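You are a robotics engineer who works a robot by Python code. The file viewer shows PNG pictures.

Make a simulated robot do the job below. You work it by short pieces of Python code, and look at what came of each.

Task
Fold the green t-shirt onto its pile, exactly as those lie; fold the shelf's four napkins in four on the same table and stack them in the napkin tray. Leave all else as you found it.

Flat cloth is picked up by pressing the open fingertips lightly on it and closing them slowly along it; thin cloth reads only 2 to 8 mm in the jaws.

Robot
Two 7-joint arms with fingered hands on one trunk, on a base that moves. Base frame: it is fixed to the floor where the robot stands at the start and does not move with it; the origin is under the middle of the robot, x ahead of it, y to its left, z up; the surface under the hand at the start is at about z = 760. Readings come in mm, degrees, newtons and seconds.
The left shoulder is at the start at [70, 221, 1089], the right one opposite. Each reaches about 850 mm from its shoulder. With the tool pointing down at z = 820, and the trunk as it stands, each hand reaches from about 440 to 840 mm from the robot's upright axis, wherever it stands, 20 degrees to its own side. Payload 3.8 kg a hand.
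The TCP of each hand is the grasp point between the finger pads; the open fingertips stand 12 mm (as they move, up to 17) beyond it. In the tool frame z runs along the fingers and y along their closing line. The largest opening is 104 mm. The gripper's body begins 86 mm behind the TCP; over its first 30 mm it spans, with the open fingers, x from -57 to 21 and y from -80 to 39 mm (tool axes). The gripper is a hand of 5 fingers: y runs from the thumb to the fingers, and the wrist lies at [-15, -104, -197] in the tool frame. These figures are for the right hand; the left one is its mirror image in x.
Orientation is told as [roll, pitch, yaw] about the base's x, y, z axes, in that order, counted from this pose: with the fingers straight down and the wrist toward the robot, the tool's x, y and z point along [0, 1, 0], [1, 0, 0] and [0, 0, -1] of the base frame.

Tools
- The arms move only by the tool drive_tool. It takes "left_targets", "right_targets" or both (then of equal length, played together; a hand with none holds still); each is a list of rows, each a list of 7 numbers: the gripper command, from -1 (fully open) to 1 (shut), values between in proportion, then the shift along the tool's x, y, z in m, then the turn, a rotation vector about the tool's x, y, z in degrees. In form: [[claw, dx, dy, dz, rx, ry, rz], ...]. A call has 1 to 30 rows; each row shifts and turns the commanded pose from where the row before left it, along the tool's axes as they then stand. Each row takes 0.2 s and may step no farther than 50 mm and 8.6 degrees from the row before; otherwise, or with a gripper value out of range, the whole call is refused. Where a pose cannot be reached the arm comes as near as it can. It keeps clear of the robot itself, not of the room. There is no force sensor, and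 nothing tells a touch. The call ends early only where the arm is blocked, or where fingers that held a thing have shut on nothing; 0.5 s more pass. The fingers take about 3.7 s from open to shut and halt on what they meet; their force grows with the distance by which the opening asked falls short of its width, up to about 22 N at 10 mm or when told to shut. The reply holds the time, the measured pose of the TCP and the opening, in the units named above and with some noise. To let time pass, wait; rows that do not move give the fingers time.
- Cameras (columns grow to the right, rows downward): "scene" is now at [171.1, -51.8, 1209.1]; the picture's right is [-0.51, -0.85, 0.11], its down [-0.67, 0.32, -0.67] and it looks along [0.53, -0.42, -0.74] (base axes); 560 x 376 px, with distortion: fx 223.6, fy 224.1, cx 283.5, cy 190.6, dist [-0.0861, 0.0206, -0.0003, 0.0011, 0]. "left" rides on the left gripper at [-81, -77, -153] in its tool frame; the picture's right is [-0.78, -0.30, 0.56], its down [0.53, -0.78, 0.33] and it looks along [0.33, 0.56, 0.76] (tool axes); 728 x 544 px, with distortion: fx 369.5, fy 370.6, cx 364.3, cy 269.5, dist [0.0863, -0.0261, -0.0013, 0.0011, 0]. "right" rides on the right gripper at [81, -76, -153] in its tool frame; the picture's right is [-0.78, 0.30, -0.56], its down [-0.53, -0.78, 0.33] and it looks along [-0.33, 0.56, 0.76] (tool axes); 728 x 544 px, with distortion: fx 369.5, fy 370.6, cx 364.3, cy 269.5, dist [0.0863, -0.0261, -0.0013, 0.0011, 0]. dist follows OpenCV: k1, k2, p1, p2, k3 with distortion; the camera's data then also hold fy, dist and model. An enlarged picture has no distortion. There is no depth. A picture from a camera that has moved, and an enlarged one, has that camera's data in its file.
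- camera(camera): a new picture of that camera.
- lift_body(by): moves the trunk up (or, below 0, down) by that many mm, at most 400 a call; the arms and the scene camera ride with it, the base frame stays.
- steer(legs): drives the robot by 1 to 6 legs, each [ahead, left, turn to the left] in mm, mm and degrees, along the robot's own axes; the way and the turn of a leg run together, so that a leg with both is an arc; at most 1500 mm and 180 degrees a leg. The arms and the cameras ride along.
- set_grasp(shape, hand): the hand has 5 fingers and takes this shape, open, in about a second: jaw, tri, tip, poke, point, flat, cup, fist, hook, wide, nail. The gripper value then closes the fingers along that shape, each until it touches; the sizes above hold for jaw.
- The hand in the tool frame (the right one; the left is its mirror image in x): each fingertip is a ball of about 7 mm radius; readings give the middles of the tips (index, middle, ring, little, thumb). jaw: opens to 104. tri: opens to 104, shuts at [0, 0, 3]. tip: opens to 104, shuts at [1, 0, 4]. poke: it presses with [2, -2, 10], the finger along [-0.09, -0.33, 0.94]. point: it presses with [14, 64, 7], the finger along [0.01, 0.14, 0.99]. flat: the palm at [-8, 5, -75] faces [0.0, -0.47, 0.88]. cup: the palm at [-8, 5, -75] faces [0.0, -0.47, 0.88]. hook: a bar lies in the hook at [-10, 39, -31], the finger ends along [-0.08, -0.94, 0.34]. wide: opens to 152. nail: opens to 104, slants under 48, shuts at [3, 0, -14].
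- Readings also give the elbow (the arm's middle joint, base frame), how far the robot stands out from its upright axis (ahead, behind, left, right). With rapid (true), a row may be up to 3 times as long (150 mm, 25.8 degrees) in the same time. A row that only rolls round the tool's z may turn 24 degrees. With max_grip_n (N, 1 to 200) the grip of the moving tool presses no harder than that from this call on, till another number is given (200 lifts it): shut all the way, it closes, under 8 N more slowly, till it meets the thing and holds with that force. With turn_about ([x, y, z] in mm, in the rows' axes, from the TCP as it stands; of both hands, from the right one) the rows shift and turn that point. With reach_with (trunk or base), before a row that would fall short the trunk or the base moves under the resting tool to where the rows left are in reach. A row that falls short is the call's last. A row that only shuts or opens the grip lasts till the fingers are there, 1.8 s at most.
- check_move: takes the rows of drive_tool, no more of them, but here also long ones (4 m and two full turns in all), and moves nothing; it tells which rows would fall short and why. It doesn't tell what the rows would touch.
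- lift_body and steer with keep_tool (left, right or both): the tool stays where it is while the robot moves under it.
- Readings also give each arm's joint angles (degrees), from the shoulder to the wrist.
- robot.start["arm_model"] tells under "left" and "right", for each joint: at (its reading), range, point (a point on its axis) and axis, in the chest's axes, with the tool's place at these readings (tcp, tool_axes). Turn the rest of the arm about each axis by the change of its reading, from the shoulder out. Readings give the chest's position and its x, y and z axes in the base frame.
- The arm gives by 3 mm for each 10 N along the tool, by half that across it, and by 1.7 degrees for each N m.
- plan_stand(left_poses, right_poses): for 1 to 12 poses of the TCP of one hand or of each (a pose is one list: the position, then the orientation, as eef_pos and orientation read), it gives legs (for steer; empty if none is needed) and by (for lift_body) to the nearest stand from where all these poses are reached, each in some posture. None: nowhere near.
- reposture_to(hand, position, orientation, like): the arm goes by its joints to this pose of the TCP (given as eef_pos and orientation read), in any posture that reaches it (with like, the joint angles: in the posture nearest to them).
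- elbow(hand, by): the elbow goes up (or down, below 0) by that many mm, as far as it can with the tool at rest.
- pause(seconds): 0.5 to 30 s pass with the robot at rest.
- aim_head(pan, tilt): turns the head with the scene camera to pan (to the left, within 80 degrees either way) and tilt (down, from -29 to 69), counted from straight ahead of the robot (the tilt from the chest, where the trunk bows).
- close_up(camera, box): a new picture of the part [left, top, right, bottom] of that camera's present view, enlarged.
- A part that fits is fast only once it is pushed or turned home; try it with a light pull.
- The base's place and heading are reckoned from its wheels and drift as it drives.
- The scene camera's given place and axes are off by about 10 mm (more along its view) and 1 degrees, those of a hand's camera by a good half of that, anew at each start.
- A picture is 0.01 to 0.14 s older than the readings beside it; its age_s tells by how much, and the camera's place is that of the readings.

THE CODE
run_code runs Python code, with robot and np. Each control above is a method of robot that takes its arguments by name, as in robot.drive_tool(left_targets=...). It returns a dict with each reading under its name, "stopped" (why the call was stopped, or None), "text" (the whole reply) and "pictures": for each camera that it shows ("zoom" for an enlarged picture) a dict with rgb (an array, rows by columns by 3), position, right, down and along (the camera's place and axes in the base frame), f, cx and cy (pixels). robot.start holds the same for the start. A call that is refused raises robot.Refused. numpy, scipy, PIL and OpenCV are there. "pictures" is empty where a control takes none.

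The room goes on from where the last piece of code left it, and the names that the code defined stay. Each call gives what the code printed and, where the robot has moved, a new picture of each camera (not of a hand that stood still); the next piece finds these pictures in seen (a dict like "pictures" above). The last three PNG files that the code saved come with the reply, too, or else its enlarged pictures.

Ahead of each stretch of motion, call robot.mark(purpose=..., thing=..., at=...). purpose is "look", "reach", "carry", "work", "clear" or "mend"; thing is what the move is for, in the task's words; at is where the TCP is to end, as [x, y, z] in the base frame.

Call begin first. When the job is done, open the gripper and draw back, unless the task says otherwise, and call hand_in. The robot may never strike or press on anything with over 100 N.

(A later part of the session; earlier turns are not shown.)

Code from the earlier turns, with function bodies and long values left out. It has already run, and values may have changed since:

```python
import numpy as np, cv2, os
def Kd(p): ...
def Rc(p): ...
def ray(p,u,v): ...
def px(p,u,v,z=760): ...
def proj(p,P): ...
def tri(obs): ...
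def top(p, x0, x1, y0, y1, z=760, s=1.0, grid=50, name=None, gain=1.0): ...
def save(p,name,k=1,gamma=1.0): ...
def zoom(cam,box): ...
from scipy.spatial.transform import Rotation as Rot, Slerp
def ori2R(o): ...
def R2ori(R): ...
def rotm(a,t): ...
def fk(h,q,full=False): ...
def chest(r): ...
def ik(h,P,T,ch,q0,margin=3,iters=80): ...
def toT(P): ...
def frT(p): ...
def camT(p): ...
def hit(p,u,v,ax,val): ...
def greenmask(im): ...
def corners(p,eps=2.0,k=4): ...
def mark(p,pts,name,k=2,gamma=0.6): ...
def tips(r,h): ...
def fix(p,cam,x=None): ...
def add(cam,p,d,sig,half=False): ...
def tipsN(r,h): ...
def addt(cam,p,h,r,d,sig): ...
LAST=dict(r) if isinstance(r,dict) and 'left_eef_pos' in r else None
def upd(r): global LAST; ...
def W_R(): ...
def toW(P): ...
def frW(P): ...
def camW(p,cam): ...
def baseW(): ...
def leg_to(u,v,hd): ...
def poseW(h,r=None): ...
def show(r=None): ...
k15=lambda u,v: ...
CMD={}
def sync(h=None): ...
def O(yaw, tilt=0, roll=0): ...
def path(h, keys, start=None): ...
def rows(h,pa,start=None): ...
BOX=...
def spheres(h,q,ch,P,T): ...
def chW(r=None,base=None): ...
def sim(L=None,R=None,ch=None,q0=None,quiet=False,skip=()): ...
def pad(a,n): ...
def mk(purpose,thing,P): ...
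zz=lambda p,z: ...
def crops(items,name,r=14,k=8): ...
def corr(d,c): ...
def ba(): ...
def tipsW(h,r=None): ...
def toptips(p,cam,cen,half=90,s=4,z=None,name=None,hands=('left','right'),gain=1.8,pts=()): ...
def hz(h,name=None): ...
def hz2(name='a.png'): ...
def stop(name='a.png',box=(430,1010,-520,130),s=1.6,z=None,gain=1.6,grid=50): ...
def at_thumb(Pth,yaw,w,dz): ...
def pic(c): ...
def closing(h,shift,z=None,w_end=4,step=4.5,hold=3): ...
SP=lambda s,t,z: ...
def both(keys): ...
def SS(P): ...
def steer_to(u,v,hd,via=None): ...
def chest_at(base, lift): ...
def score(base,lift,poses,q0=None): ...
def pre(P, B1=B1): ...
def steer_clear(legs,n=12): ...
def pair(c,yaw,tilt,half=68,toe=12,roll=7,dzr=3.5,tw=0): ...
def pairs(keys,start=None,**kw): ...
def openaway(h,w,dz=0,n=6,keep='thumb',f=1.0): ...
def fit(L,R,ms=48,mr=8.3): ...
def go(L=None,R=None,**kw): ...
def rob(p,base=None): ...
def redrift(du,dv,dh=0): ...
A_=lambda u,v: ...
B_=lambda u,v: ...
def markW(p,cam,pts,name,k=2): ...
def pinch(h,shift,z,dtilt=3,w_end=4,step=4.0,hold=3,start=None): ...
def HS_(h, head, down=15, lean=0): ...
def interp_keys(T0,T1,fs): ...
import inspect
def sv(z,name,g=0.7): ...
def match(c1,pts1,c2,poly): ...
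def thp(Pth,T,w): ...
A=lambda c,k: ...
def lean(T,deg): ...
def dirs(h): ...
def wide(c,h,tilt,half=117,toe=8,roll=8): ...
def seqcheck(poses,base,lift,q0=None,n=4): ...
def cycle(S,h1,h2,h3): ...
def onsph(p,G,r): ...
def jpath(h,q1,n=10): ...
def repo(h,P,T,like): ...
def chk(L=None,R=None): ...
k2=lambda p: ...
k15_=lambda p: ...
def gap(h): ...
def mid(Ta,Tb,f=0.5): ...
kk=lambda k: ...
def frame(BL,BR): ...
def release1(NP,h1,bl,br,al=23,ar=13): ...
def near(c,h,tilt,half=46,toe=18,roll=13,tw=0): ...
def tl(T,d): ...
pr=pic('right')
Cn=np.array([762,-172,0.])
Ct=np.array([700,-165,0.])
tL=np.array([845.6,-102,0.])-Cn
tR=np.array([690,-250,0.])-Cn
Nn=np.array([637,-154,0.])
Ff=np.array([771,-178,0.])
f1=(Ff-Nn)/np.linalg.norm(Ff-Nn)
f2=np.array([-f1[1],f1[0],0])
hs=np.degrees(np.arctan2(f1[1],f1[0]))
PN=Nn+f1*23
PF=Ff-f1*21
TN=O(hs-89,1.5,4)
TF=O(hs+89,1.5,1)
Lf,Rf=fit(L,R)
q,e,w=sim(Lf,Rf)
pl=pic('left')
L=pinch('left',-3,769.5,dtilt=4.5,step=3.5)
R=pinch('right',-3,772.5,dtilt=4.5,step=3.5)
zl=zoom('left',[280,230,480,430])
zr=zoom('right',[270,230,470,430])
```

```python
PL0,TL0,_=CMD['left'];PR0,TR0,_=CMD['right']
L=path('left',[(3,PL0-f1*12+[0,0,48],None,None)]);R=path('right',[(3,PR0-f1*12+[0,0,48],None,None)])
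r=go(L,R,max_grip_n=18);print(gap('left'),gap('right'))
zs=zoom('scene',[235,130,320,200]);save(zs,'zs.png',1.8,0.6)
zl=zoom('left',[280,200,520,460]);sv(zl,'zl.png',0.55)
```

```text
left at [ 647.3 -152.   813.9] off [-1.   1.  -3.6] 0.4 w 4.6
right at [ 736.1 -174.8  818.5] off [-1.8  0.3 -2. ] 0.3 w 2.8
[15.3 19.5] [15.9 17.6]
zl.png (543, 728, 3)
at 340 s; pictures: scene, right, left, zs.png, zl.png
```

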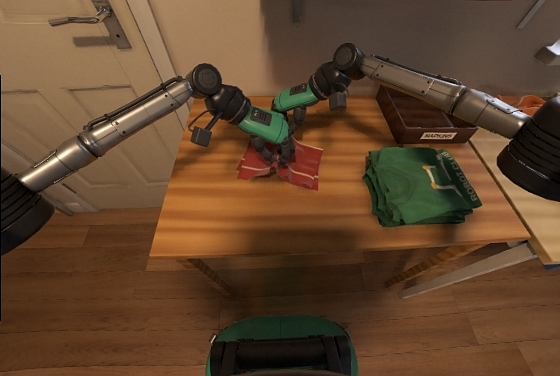

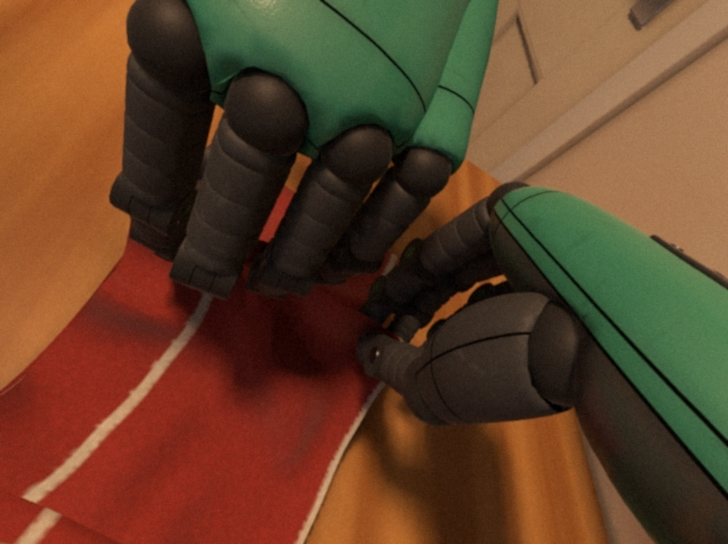

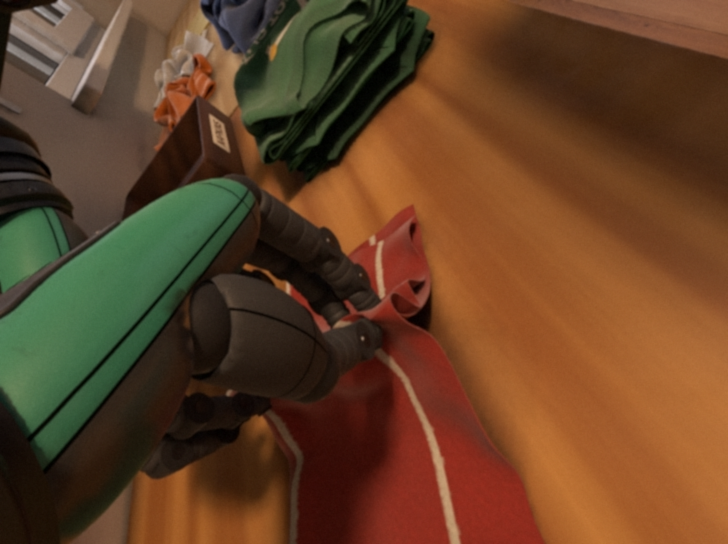

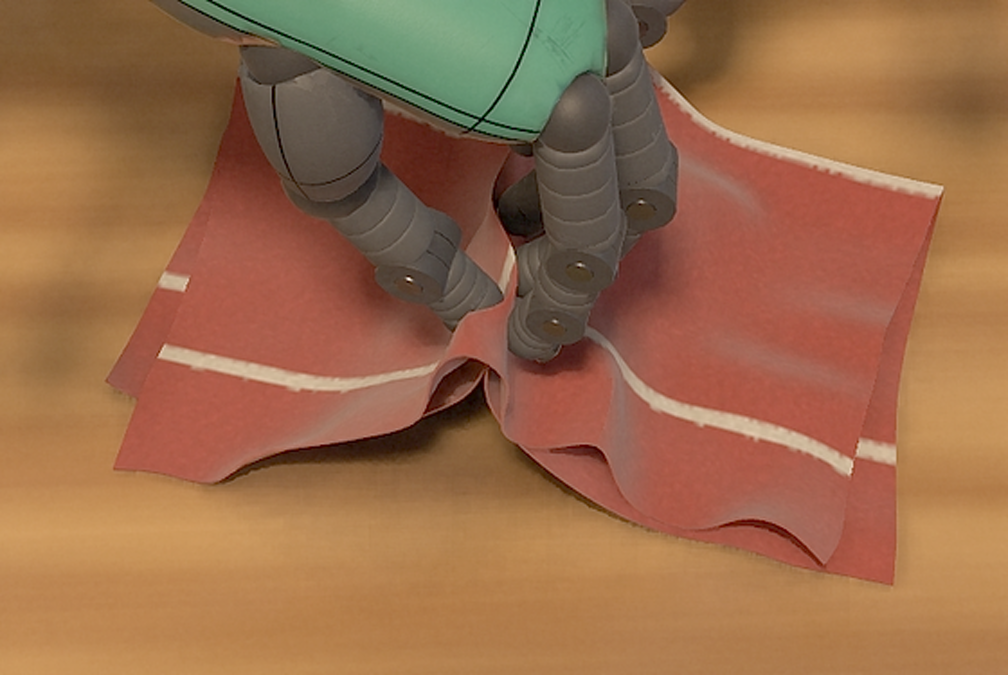

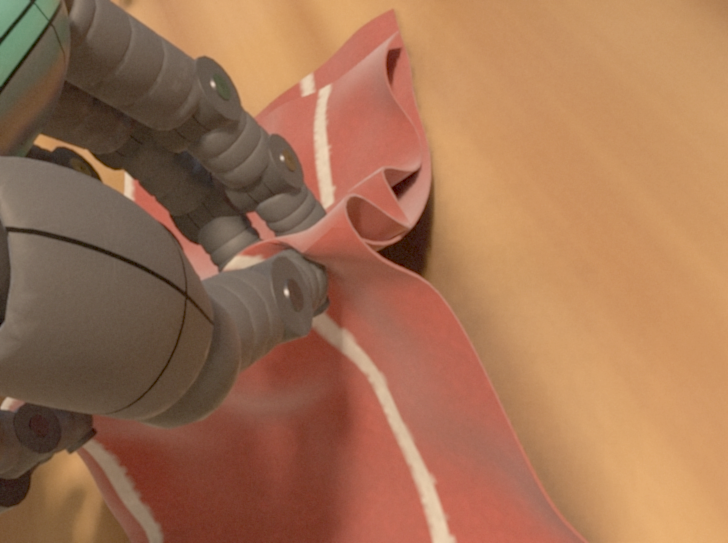

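```python
K=[(2,-48,-25,868,0),(2,-78,-42,903,0),(2,-84,-18,900,1),(2,-86,30,882,3),(2,-88,80,850,7),(2,-90,122,805,14),(2,-92,148,779,20)]
L=path('left',[(n,zz(PL0+f1*a+f2*b,z),lean(TL0,t),None) for n,a,b,z,t in K])
R=path('right',[(n,zz(PR0+f1*a+f2*b,z+2),lean(TR0,t),None) for n,a,b,z,t in K])
chk(L,R);Lf,Rf=fit(L,R);q,e,w=sim(Lf,Rf);print(w['arms'],L[-1][0],R[-1][0])
```

```text
14 ['every row is in reach']
ik {'left': (np.float64(0.1), 4), 'right': (np.float64(0.1), 4)} near {('left', 'table'): (29, 13, 'hand4'), ('right', 'shelf'): (22, 2, 'wrist'), ('right', 'lip'): (20, 2, 'wrist'), 'arms': (17, 7, 'hand3', 'hand2')} {'left': [51, 56, -56, 89, 130, -67, -94], 'right': [92, -4, -98, 50, 100, -58, -28]}
(17, 7, 'hand3', 'hand2') [595.65031808   6.80825182 779.        ] [685.28187228 -15.33970811 781.        ]
at 340 s; pictures: scene
```

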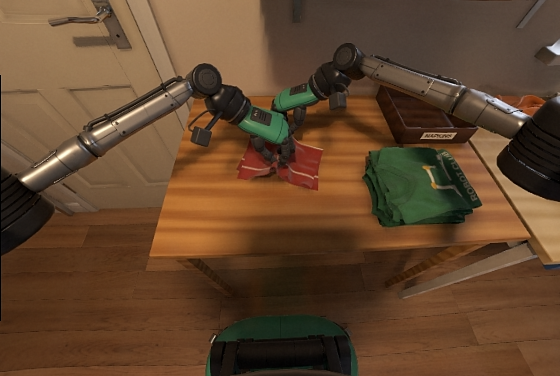

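```python
mk('work','red napkin',R[-1][0])
r=go(L,R);print(gap('left'),gap('right'))
c=stop('a.png',box=(510,790,-220,100),s=3)
```

```text
left at [594.5   8.1 776.8] off [-1.2  1.3 -2.2] 0.2 w 4.6
right at [683.4 -14.3 780.1] off [-1.8  1.  -0.9] 0.4 w 2.8
[15.3 19.5] [15.9 19.1]
at 343 s; pictures: scene, right, left, a.png
```

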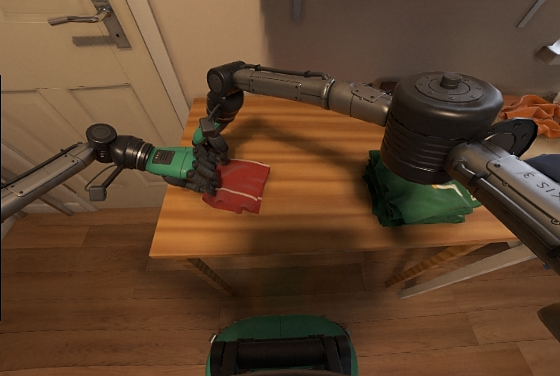

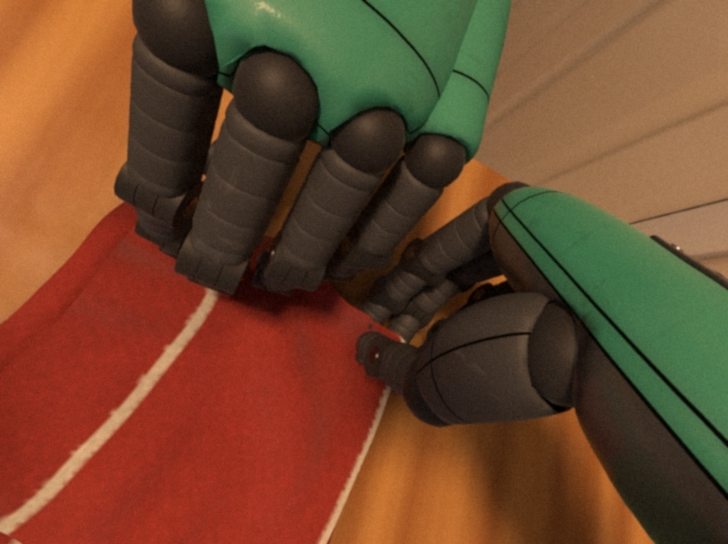

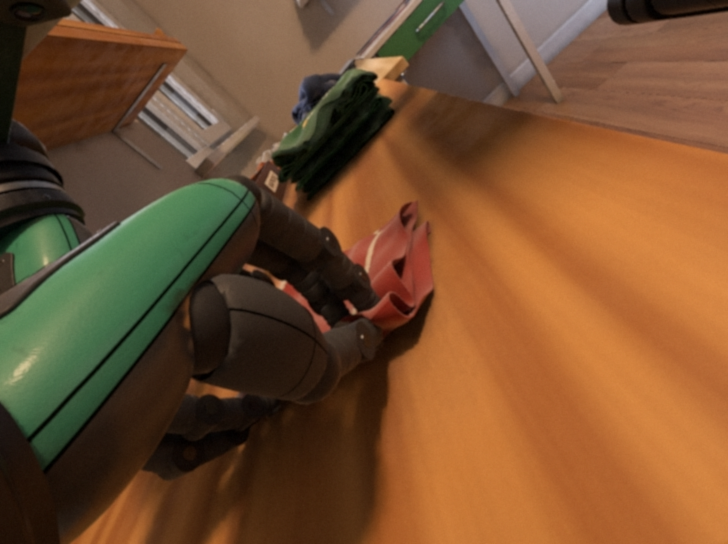

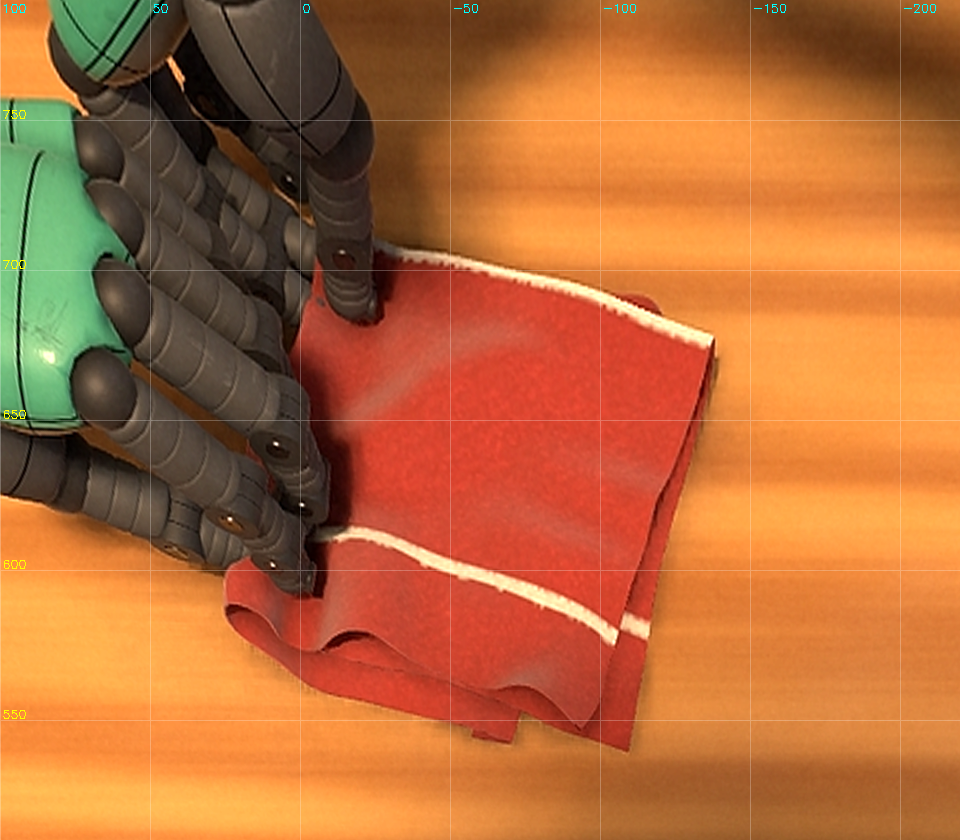

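```python
Pl,Tl,_=CMD['left'];Pr,Tr,_=CMD['right']
L=path('left',[(3,Pl+f2*4+[0,0,2],None,22),(2,Pl+f2*28+[0,0,5],None,28),(3,Pl+f2*80-f1*8+[0,0,55],O(-90,18),34),(5,[600,170,900],O(-50,20),36)])
R=path('right',[(3,Pr+f2*4+[0,0,3],None,22),(2,Pr+f2*24+[0,0,6],None,28),(3,Pr+f2*24-f1*5+[0,0,28],O(hs+89,-9),36),(5,Pr+f2*8-f1*42+[0,0,24],O(hs+90,-5),40)])
chk(L,R);Lf,Rf=fit(L,R);q,e,w=sim(Lf,Rf);print(w['arms'])
assert max(v[0] for v in e.values())<3 and w['arms'][0]>10
mk('clear','red napkin',R[-1][0])
r=go(L,R)
c=stop('a.png',box=(510,790,-220,100),s=3)
pr=pic('right');toptips(pr,'right',(640,-30),half=110,s=3.5,z=765,name='c.png',hands=('right',))
```

```text
13 ['every row is in reach']
ik {'left': (np.float64(0.1), 3), 'right': (np.float64(0.2), 8)} near {('left', 'table'): (29, 0, 'hand4'), 'arms': (7, 7, 'hand1', 'hand2')} {'left': [50, 100, -54, 114, 146, -35, -69], 'right': [93, 7, -97, 72, 95, -50, -18]}
(7, 7, 'hand1', 'hand2')
Traceback (most recent call last):
  File "code176", line 5, in <module>
    assert max(v[0] for v in e.values())<3 and w['arms'][0]>10
           ^^^^^^^^^^^^^^^^^^^^^^^^^^^^^^^^^^^^^^^^^^^^^^^^^^^
AssertionError
at 343 s; pictures: scene
```

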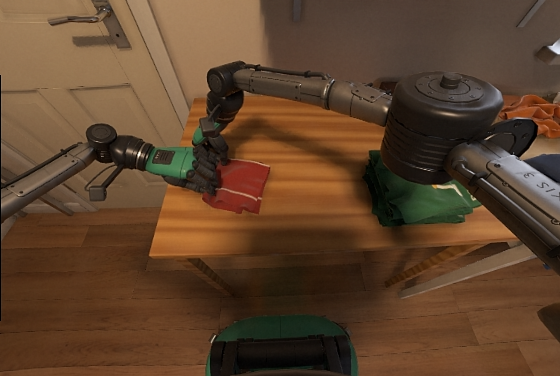

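```python
L=path('left',[(3,Pl+f2*4+[0,0,2],None,22),(2,Pl+f2*28-f1*2+[0,0,5],None,28),(3,Pl+f2*85-f1*22+[0,0,50],O(-94,20,2),34),(5,[590,175,895],O(-55,20),36)])
R=path('right',[(3,Pr+f2*4+[0,0,3],None,22),(2,Pr+f2*24+[0,0,6],None,28),(3,Pr+f2*24+[0,0,28],O(hs+89,-9),36),(5,Pr+f2*8-f1*42+[0,0,24],O(hs+90,-5),40)])
Lf,Rf=fit(L,R);q,e,w=sim(Lf,Rf);print(w['arms'])
assert max(v[0] for v in e.values())<3 and w['arms'][0]>10
mk('clear','red napkin',R[-1][0])
r=go(L,R)
c=stop('a.png',box=(510,790,-220,100),s=3)
pr=pic('right');toptips(pr,'right',(640,-30),half=110,s=3.5,z=765,name='c.png',hands=('right',))
```

```text
ik {'left': (np.float64(0.1), 3), 'right': (np.float64(0.3), 7)} near {('left', 'table'): (29, 0, 'hand4'), 'arms': (17, 0, 'hand3', 'hand2')} {'left': [48, 100, -53, 112, 150, -40, -76], 'right': [93, 7, -97, 72, 95, -50, -18]}
(17, 0, 'hand3', 'hand2')
left at [590.4 175.8 892.6] off [ 0.4  0.8 -2.4] 0.5 w 35.6
right at [644.1  -0.  803.4] off [-1.3  0.  -1.6] 0.2 w 39.2
at 347 s; pictures: scene, right, left, a.png, c.png
```

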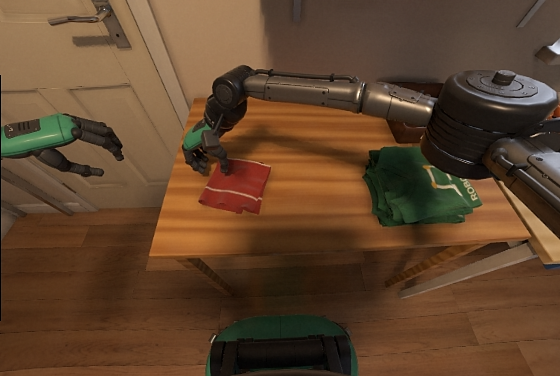

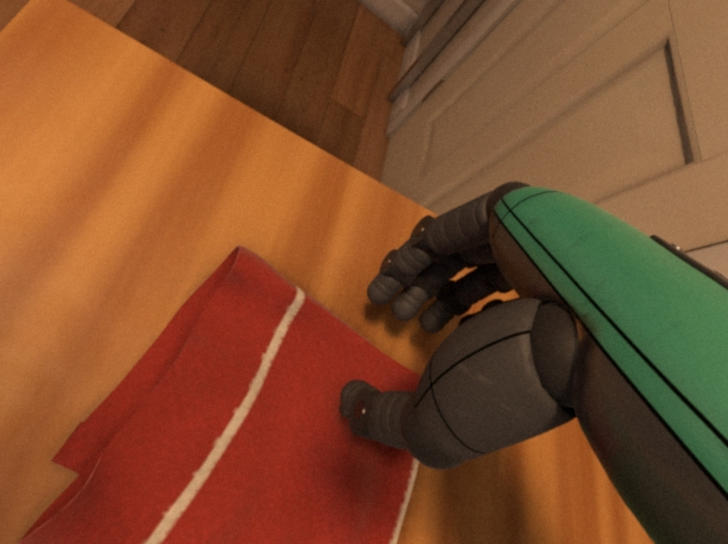

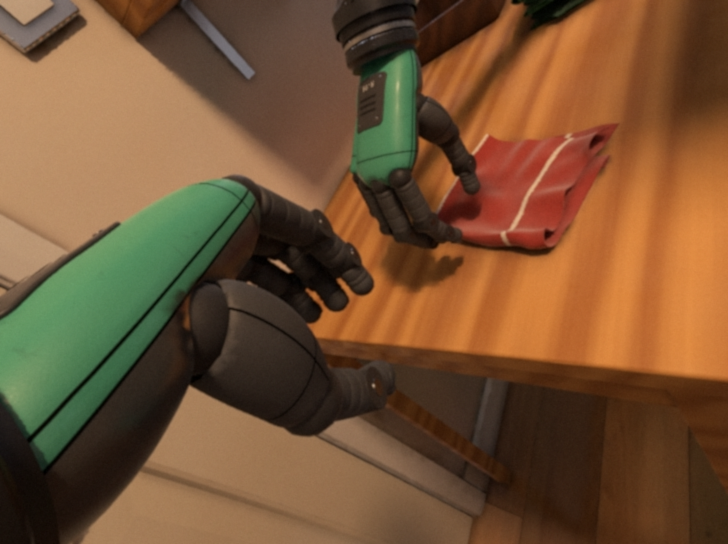

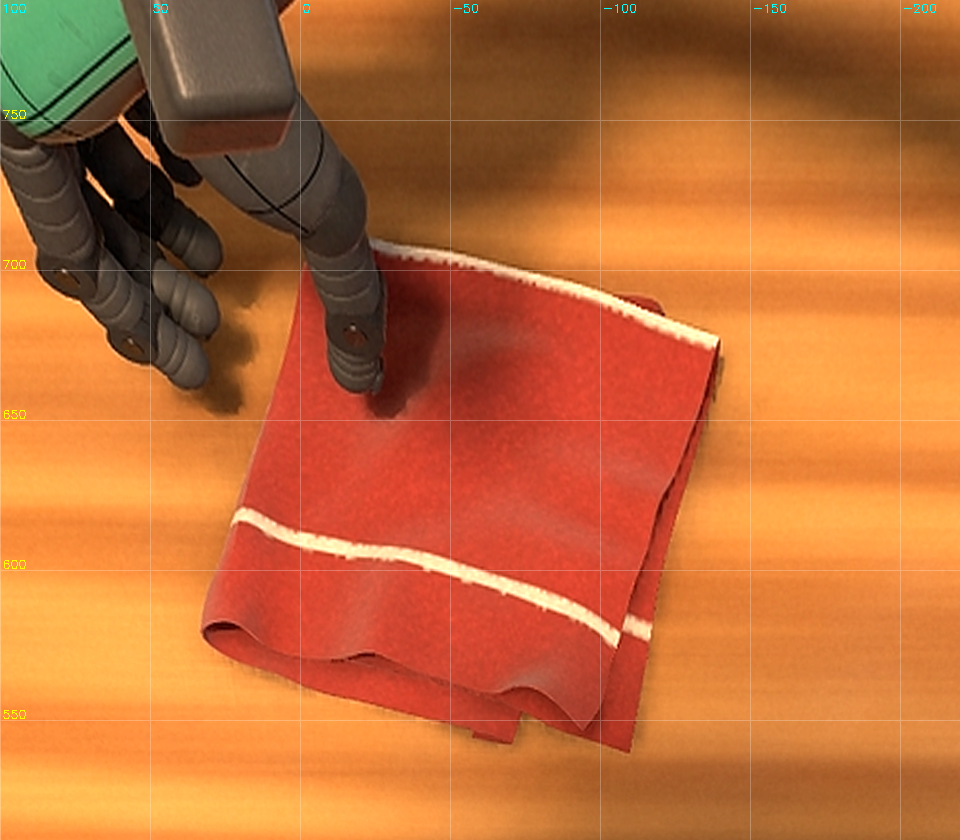

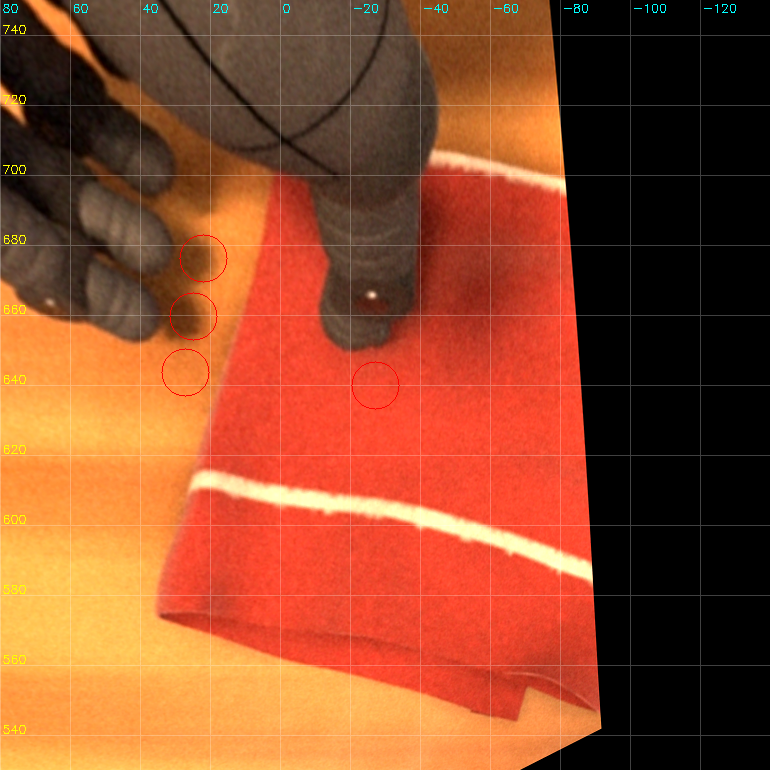

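```python
Tg=O(76,-5);yv=Tg[:,1]
Pth=np.array([636,-27,0.]);Pg=zz(Pth+yv*27.5,772.5)
R=path('right',[(2,zz(Pg,783),Tg,40),(2,Pg,Tg,40)])
mk('reach','red napkin',Pg)
r=go(None,R);print(tipsW('right').round(1))
R=path('right',[(9,Pg-yv*21+[0,0,-1],tl(Tg,2),4)]);R+=[[R[-1][0],R[-1][1],0.]]*3
P1=R[-1][0]
R+=path('right',[(3,P1-yv*14+[0,0,45],O(76,0),None)],start=R[-1])
r=go(None,R,max_grip_n=20);print(gap('right'))
zr=zoom('right',[200,220,490,480]);sv(zr,'zr.png',0.6)
zs=zoom('scene',[175,125,290,230]);save(zs,'zs.png',1.6,0.7)
zl=zoom('left',[390,100,640,290]);sv(zl,'zl.png',0.6)
```

```text
right at [641.4   1.5 774.7] off [-1.2  1.9  2.2] 0.6 w 39.8
[[642.   27.8 769.9]
 [657.6  24.1 769.7]
 [674.8  21.4 770.8]
 [690.   20.7 784. ]
 [635.4 -25.5 774. ]]
right at [633.  -34.  818.2] off [-1.2  0.3 -1.4] 0.3 w 4.8
[16.2 18.4]
zr.png (543, 728, 3)
zl.png (543, 728, 3)
at 352 s; pictures: scene, right, zr.png, zs.png, zl.png
```

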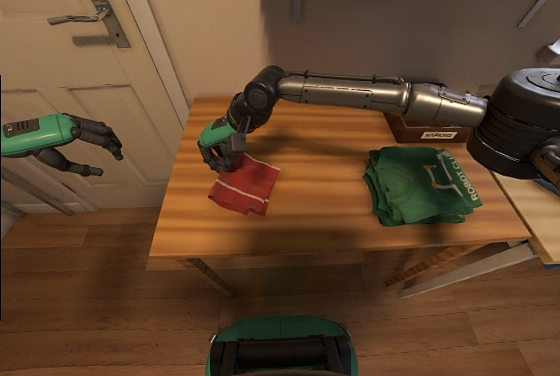

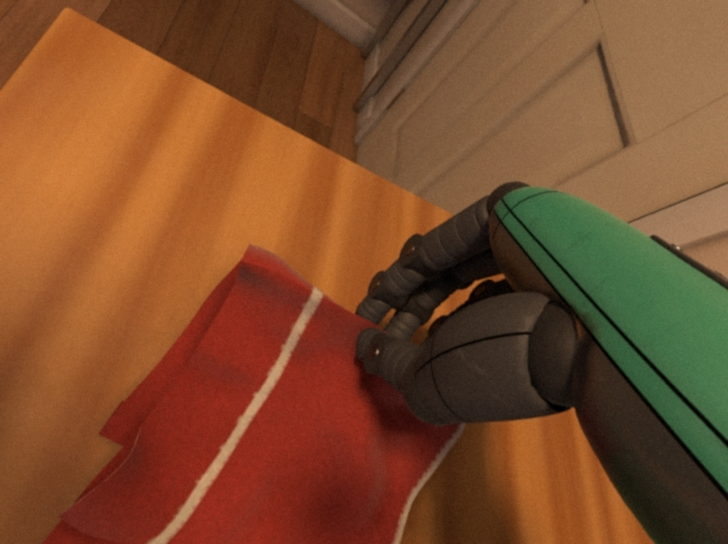

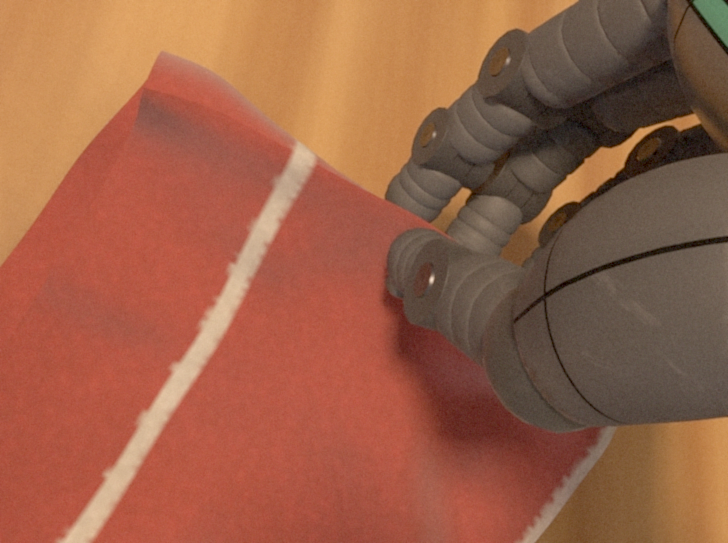

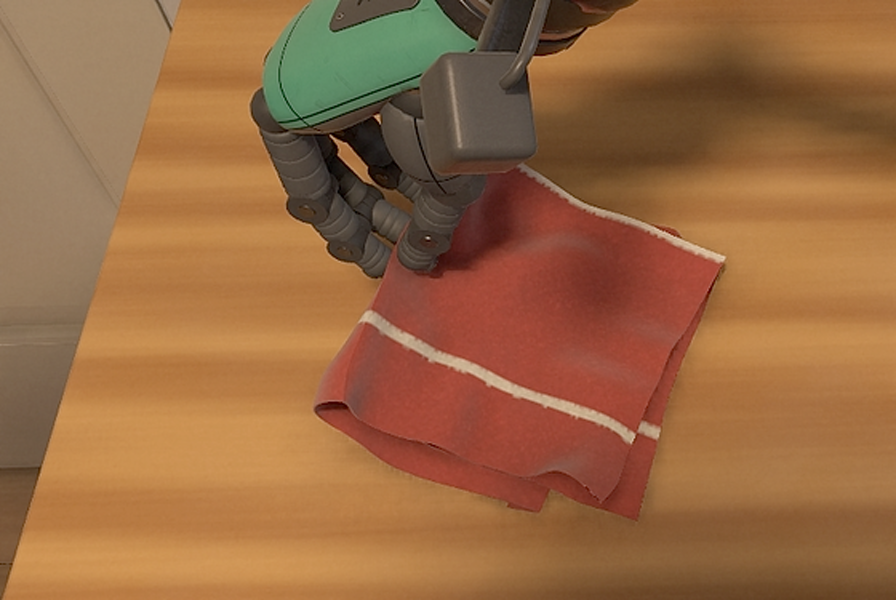

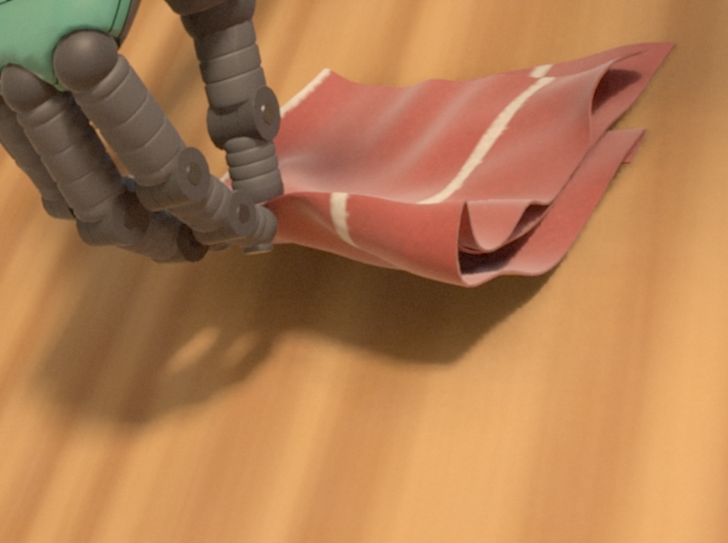

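```python
R=path('right',[(3,[625,-80,870],O(72,4),None),(3,[625,-112,912],O(62,12),None)])
mk('carry','red napkin',R[-1][0])
r=go(None,R);print(gap('right'))
zs=zoom('scene',[205,90,320,215]);save(zs,'zs.png',1.6,0.7)
zl=zoom('left',[400,40,728,300]);sv(zl,'zl.png',0.6)
```

```text
right at [ 624.1 -111.2  910.6] off [-0.9  0.8 -1.4] 0.5 w 4.8
[16.3 18.4]
zl.png (543, 728, 3)
at 355 s; pictures: scene, right, zs.png, zl.png
```

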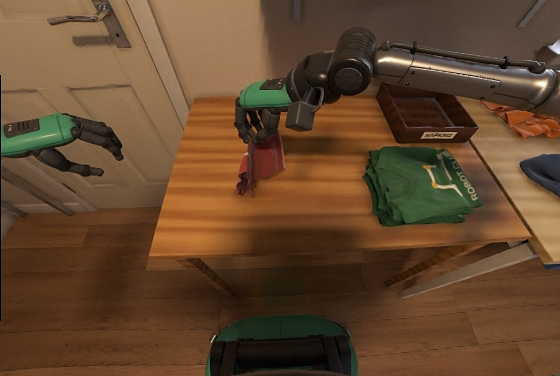

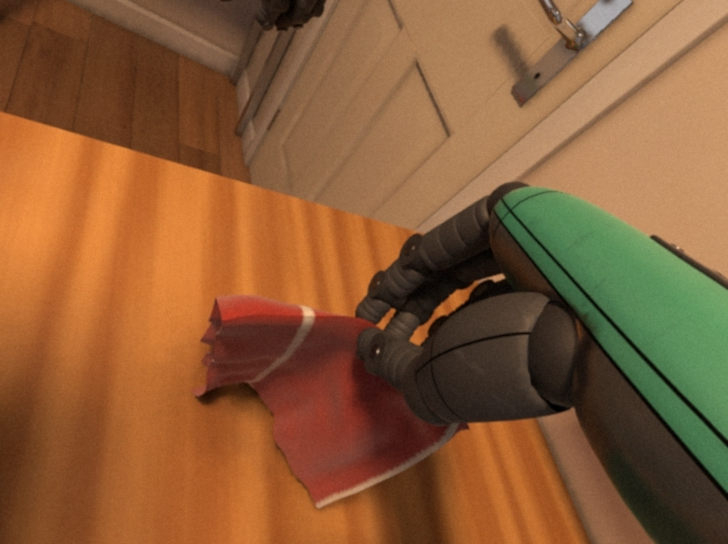

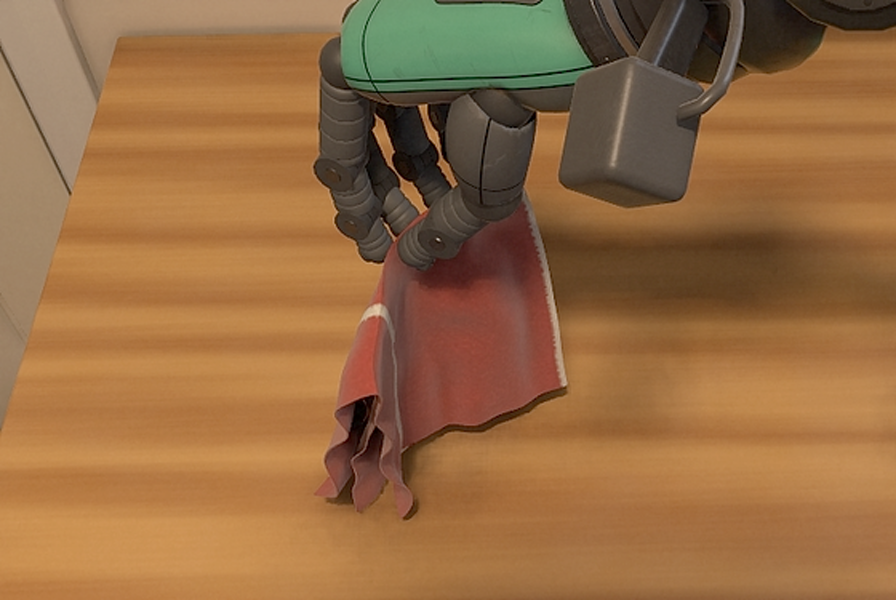

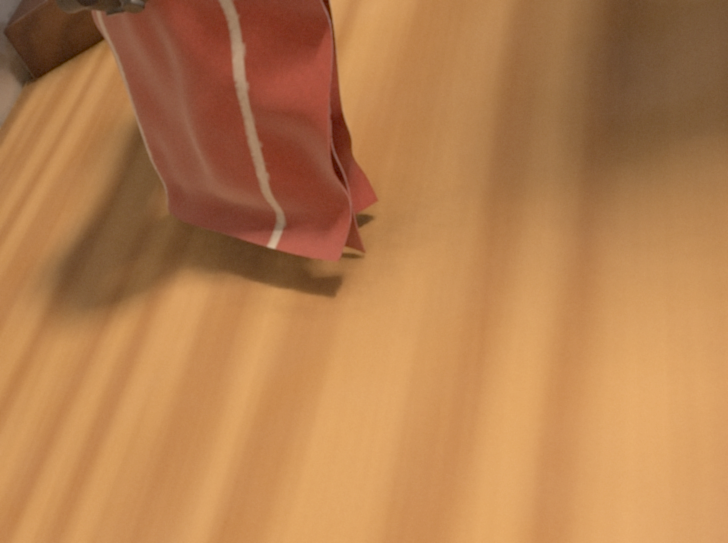

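```python
R=path('right',[(4,[640,-205,955],O(35,24),None),(5,[668,-331,985],O(0,38),None)])
q,e,w=sim(None,R);assert e['right'][0]<3 and min(v[0] for k,v in w.items())>15
mk('carry','red napkin',[698,-625,985])
r=go(None,R);print(gap('right'))
steer_clear([[160,-440,0]])
zs=zoom('scene',[290,40,430,190]);save(zs,'zs.png',1.5,0.7)
```

```text
ik {'left': (0, 0), 'right': (np.float64(0.0), 8)} near {} {'left': [46, 100, -51, 111, 150, -41, -77], 'right': [87, 73, -83, 140, 9, -68, 84]}
right at [ 668.  -330.5  984.2] off [ 0.   0.5 -0.8] 0.1 w 4.8
[17.3 17.6]
{'shelf': (41, 'hand1', np.float64(1.0)), 'lip': (39, 'hand0', np.float64(1.0))}
at 358 s; pictures: scene, right, zs.png
```

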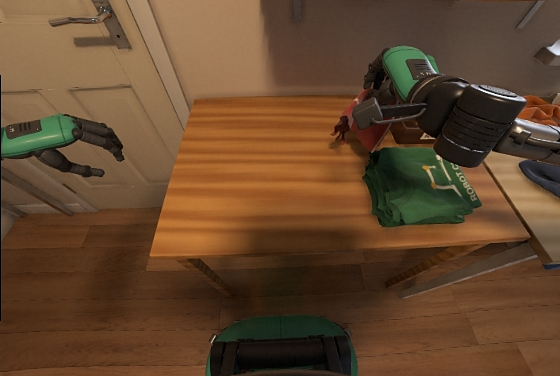

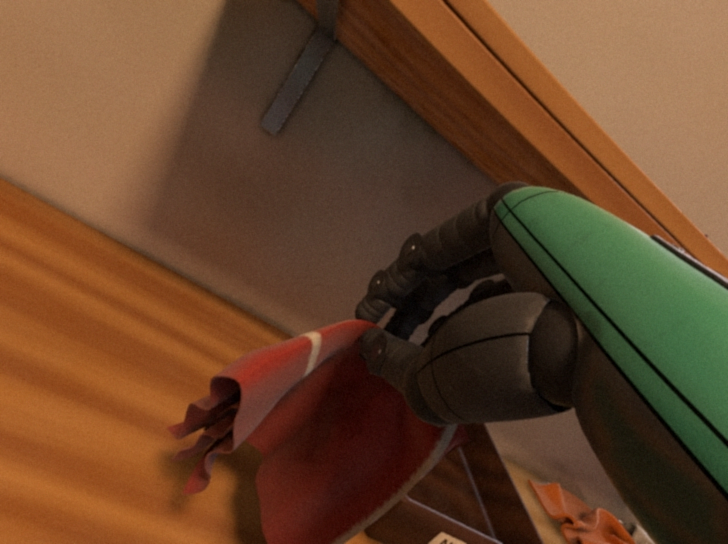

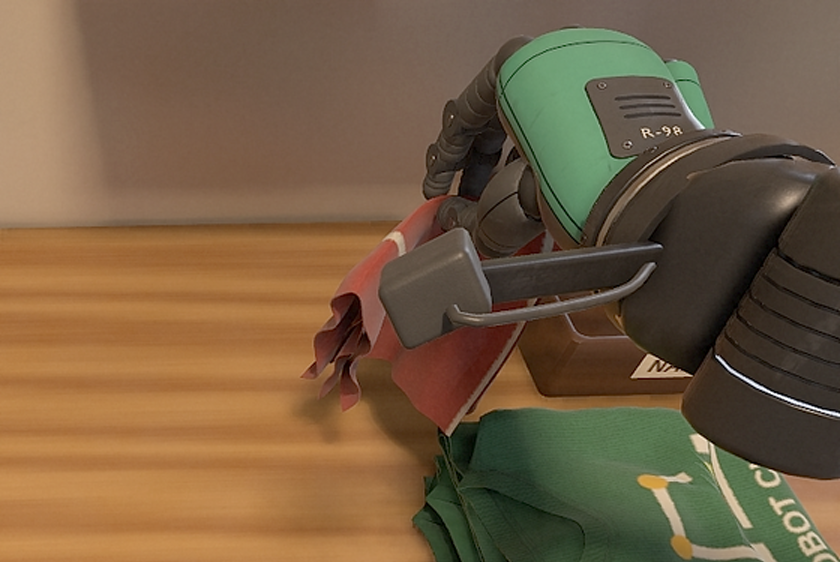

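```python
r=steer_to(160,-440,0);print(gap('right'))
c=stop('a.png',box=(430,1010,-800,-200),s=1.6,z=812)
zs=zoom('scene',[270,40,440,190]);save(zs,'zs.png',1.5,0.7)
```

```text
base [ 1.697e+02 -4.496e+02  3.000e-01] {'left': [-7.4, 7.1, -2.6], 'right': [-8.1, 7.6, -0.4]}
[17.3 17.6]
at 362 s; pictures: scene, right, left, a.png, zs.png
```

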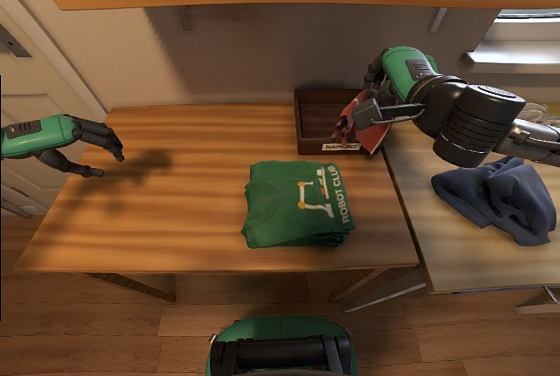

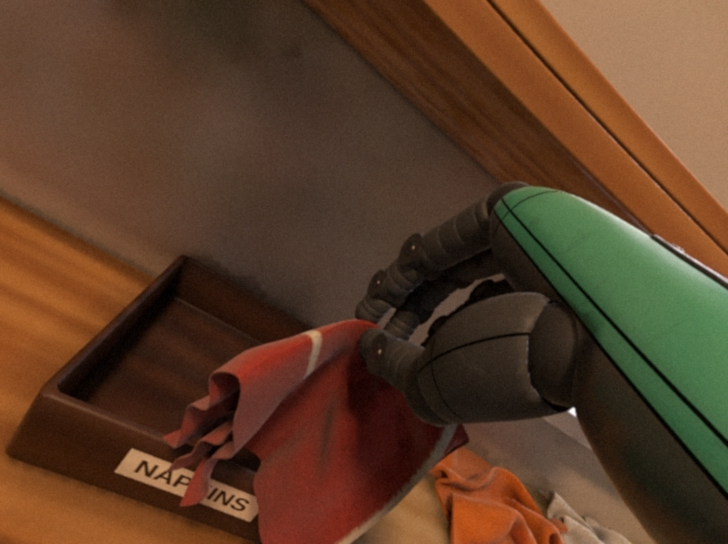

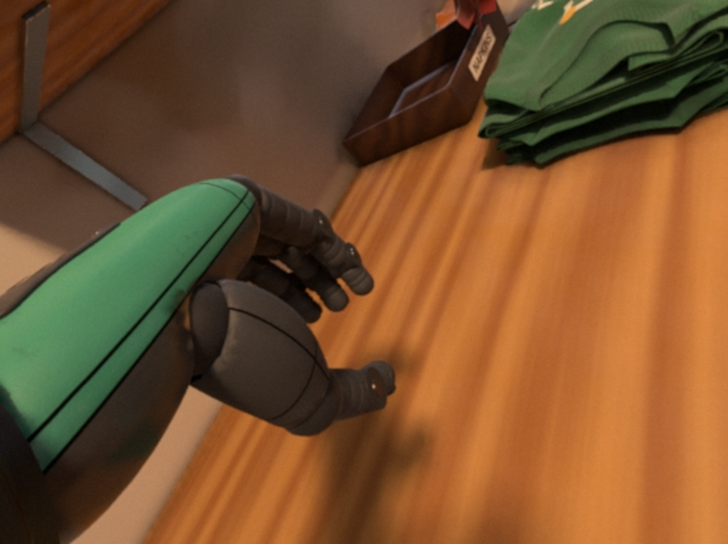

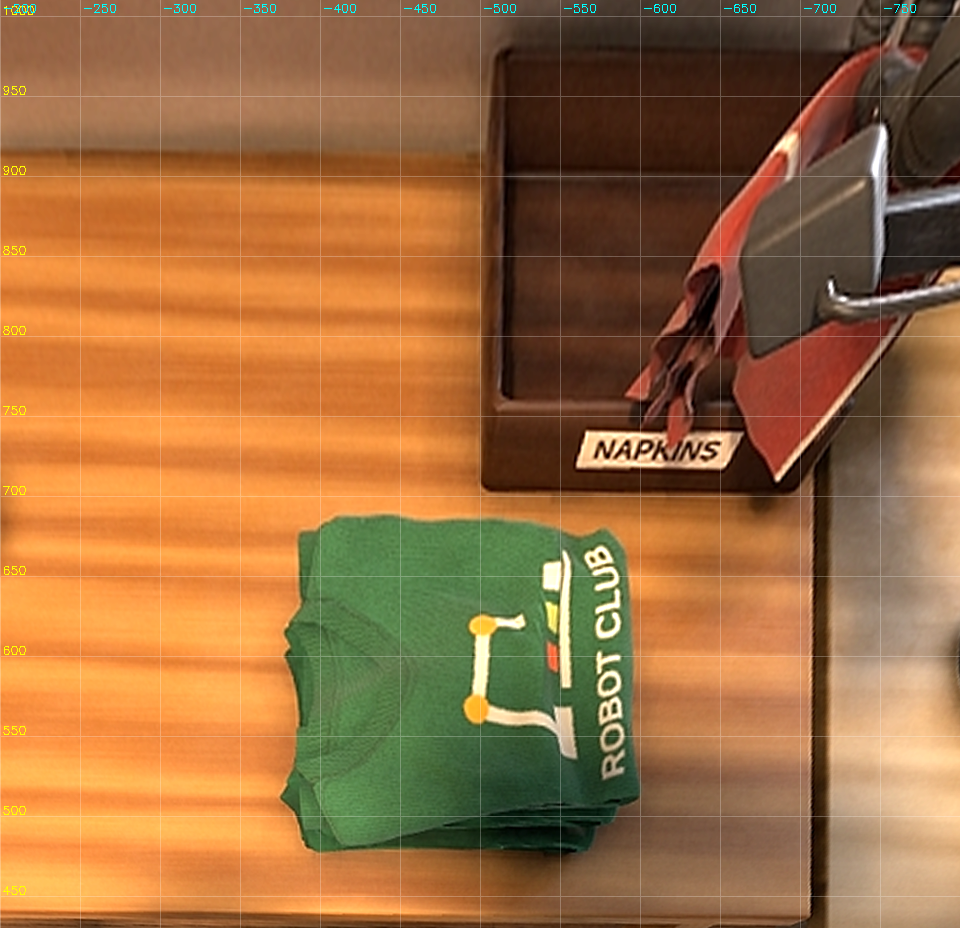

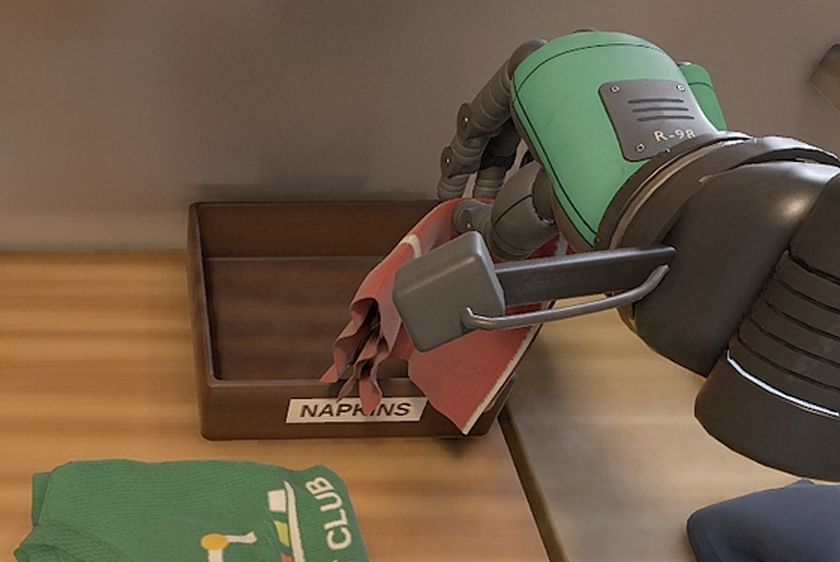

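```python
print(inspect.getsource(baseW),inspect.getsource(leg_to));show();print({k:v for k,v in LAST.items() if 'base' in k})
pr=pic('right');cr=camW(pr,'right');cs=camW(zs,'scene');s_=A(cs,1.5);pl=pic('left');cl=camW(pl,'left')
print('FL',tri([(cr,46,386),s_(203,386)]),'BL',tri([(cr,184,255),s_(188,203),(cl,343,143)]))
print(px(cr,46,386,z=814).round(),px(cr,184,255,z=814).round(),'floor BL',px(cr,178,298,z=764).round(),tri([(cr,178,298),s_(205,257)]))
print('foot FL',tri([(cr,7,452),s_(203,437)]))
print('corners',tri([(cr,165,437),s_(320,381)]),tri([(cr,182,505),s_(371,412)]))
```

```text
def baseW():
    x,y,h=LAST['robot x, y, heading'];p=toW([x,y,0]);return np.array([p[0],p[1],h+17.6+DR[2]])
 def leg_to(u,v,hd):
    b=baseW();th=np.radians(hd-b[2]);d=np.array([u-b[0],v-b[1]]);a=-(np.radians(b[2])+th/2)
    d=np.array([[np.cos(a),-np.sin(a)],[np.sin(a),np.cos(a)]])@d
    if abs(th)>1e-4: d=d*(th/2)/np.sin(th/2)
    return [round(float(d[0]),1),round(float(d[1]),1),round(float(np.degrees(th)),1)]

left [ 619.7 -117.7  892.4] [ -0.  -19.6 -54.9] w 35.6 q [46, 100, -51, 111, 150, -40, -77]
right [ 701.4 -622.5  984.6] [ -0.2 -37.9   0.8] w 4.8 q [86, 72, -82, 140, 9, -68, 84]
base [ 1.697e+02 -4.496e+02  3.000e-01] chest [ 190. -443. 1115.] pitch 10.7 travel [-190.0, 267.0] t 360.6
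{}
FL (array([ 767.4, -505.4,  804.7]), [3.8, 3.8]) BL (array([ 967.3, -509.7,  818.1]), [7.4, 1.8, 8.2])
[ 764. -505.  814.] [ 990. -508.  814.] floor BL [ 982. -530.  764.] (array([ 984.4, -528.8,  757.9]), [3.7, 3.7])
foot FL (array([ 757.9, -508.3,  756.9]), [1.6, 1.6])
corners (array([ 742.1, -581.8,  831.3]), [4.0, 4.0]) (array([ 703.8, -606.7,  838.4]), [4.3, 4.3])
at 363 s; pictures: none, as the robot has not moved
```

```python
sync();CMD['right'][2]=0.
for k in ('trayF','trayL','trayR','trayB'): BOX[k]=([BOX[k][0][0]+(8 if k!='trayB' else -3),BOX[k][0][1],BOX[k][0][2]],[BOX[k][1][0]+(8 if k=='trayF' else 0),BOX[k][1][1],814])
VT=-626
R=path('right',[(2,[728,VT,948],O(0,38),None),(2,[785,VT,915],O(0,35),None),(2,[843,VT,868],O(0,30),None),(2,[886,VT,818],O(0,22),None),(2,[912,VT,783],O(0,13),None)])
chk(None,R);q,e,w=sim(None,fit(None,R)[1])
assert e['right'][0]<3 and min(v[0] for k,v in w.items())>8
mk('carry','red napkin',R[-1][0])
r=go(None,R);print(gap('right'))
zs=zoom('scene',[285,75,400,165]);save(zs,'zs.png',1.7,0.6)
```

```text
10 ['every row is in reach']
ik {'left': (0, 0), 'right': (np.float64(0.1), 9)} near {('right', 'wall'): (34, 9, 'hand1'), ('right', 'trayB'): (26, 9, 'hand1')} {'left': [46, 100, -51, 111, 150, -40, -77], 'right': [86, 32, -93, 64, 41, -38, 59]}
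right at [ 913.  -626.5  782.4] off [ 1.  -0.5 -0.6] 0.4 w 4.6
[15.8 16.6]
at 365 s; pictures: scene, right, zs.png
```

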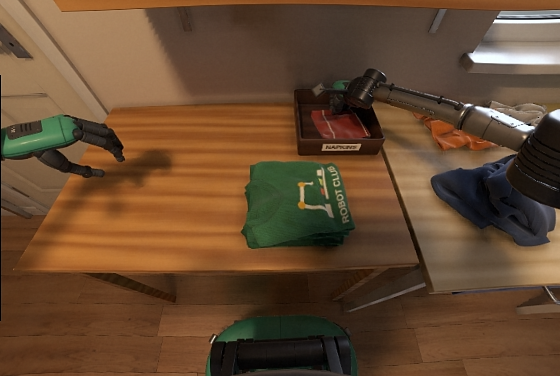

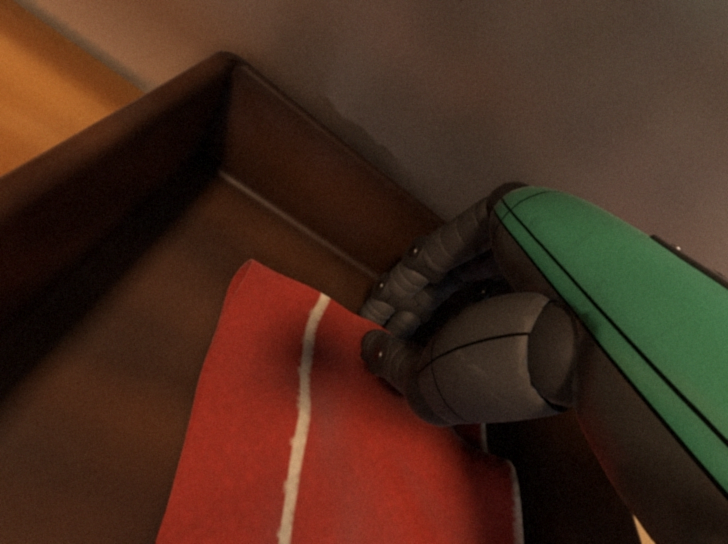

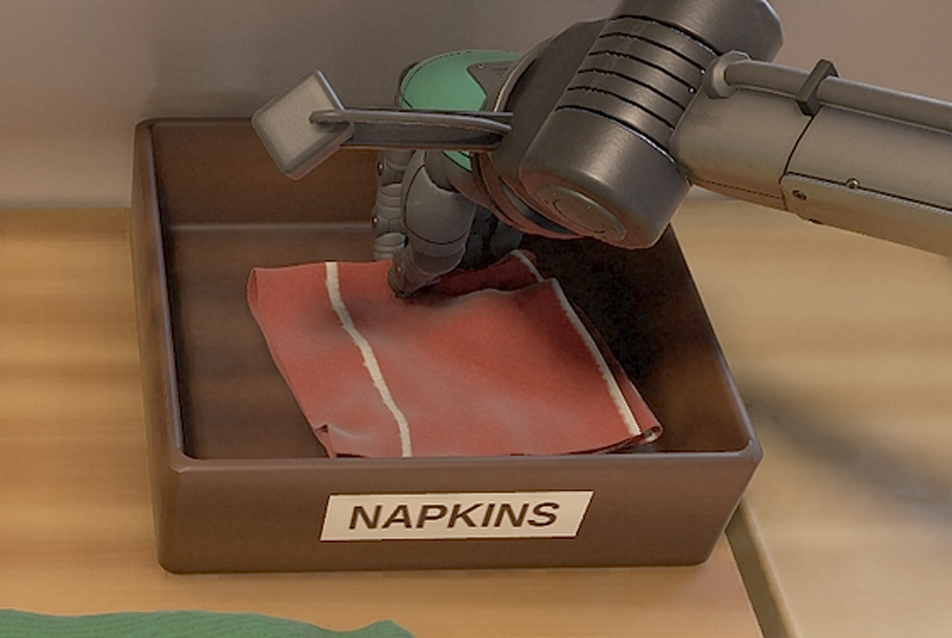

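```python
R=path('right',[(1,[915,-632,781],O(0,10),None),(3,[914,-633,790],O(0,8),22),(2,[912,-633,822],O(0,12),28),(3,[830,-630,880],O(4,26),32),(5,[665,-590,965],O(30,25,5),32)])
L=path('left',[(6,None,None,None),(8,[655,-290,962],O(-35,22,-5),32)])
chk(L,R);Lf,Rf=fit(L,R);q,e,w=sim(Lf,Rf)
assert max(v[0] for v in e.values())<3 and min(v[0] for k,v in w.items())>8
mk('clear','red napkin',R[-1][0])
r=go(L,R)
zs=zoom('scene',[285,75,400,165]);save(zs,'zs.png',1.7,0.6)
```

```text
14 ['every row is in reach']
ik {'left': (np.float64(0.2), 9), 'right': (np.float64(0.2), 3)} near {('right', 'shelf'): (34, 6, 'wrist'), ('right', 'wall'): (26, 3, 'hand1'), ('right', 'trayB'): (19, 0, 'hand0'), ('right', 'lip'): (34, 12, 'hand3')} {'left': [36, 70, -21, 131, 70, -47, 15], 'right': [102, 81, -94, 134, 56, -31, 42]}
left at [ 656.  -291.4  962. ] off [ 1.  -1.4  0. ] 0.2 w 33.2
right at [ 666.  -591.2  965.2] off [ 1.  -1.2  0.2] 0.3 w 31.8
at 369 s; pictures: scene, right, left, zs.png
```

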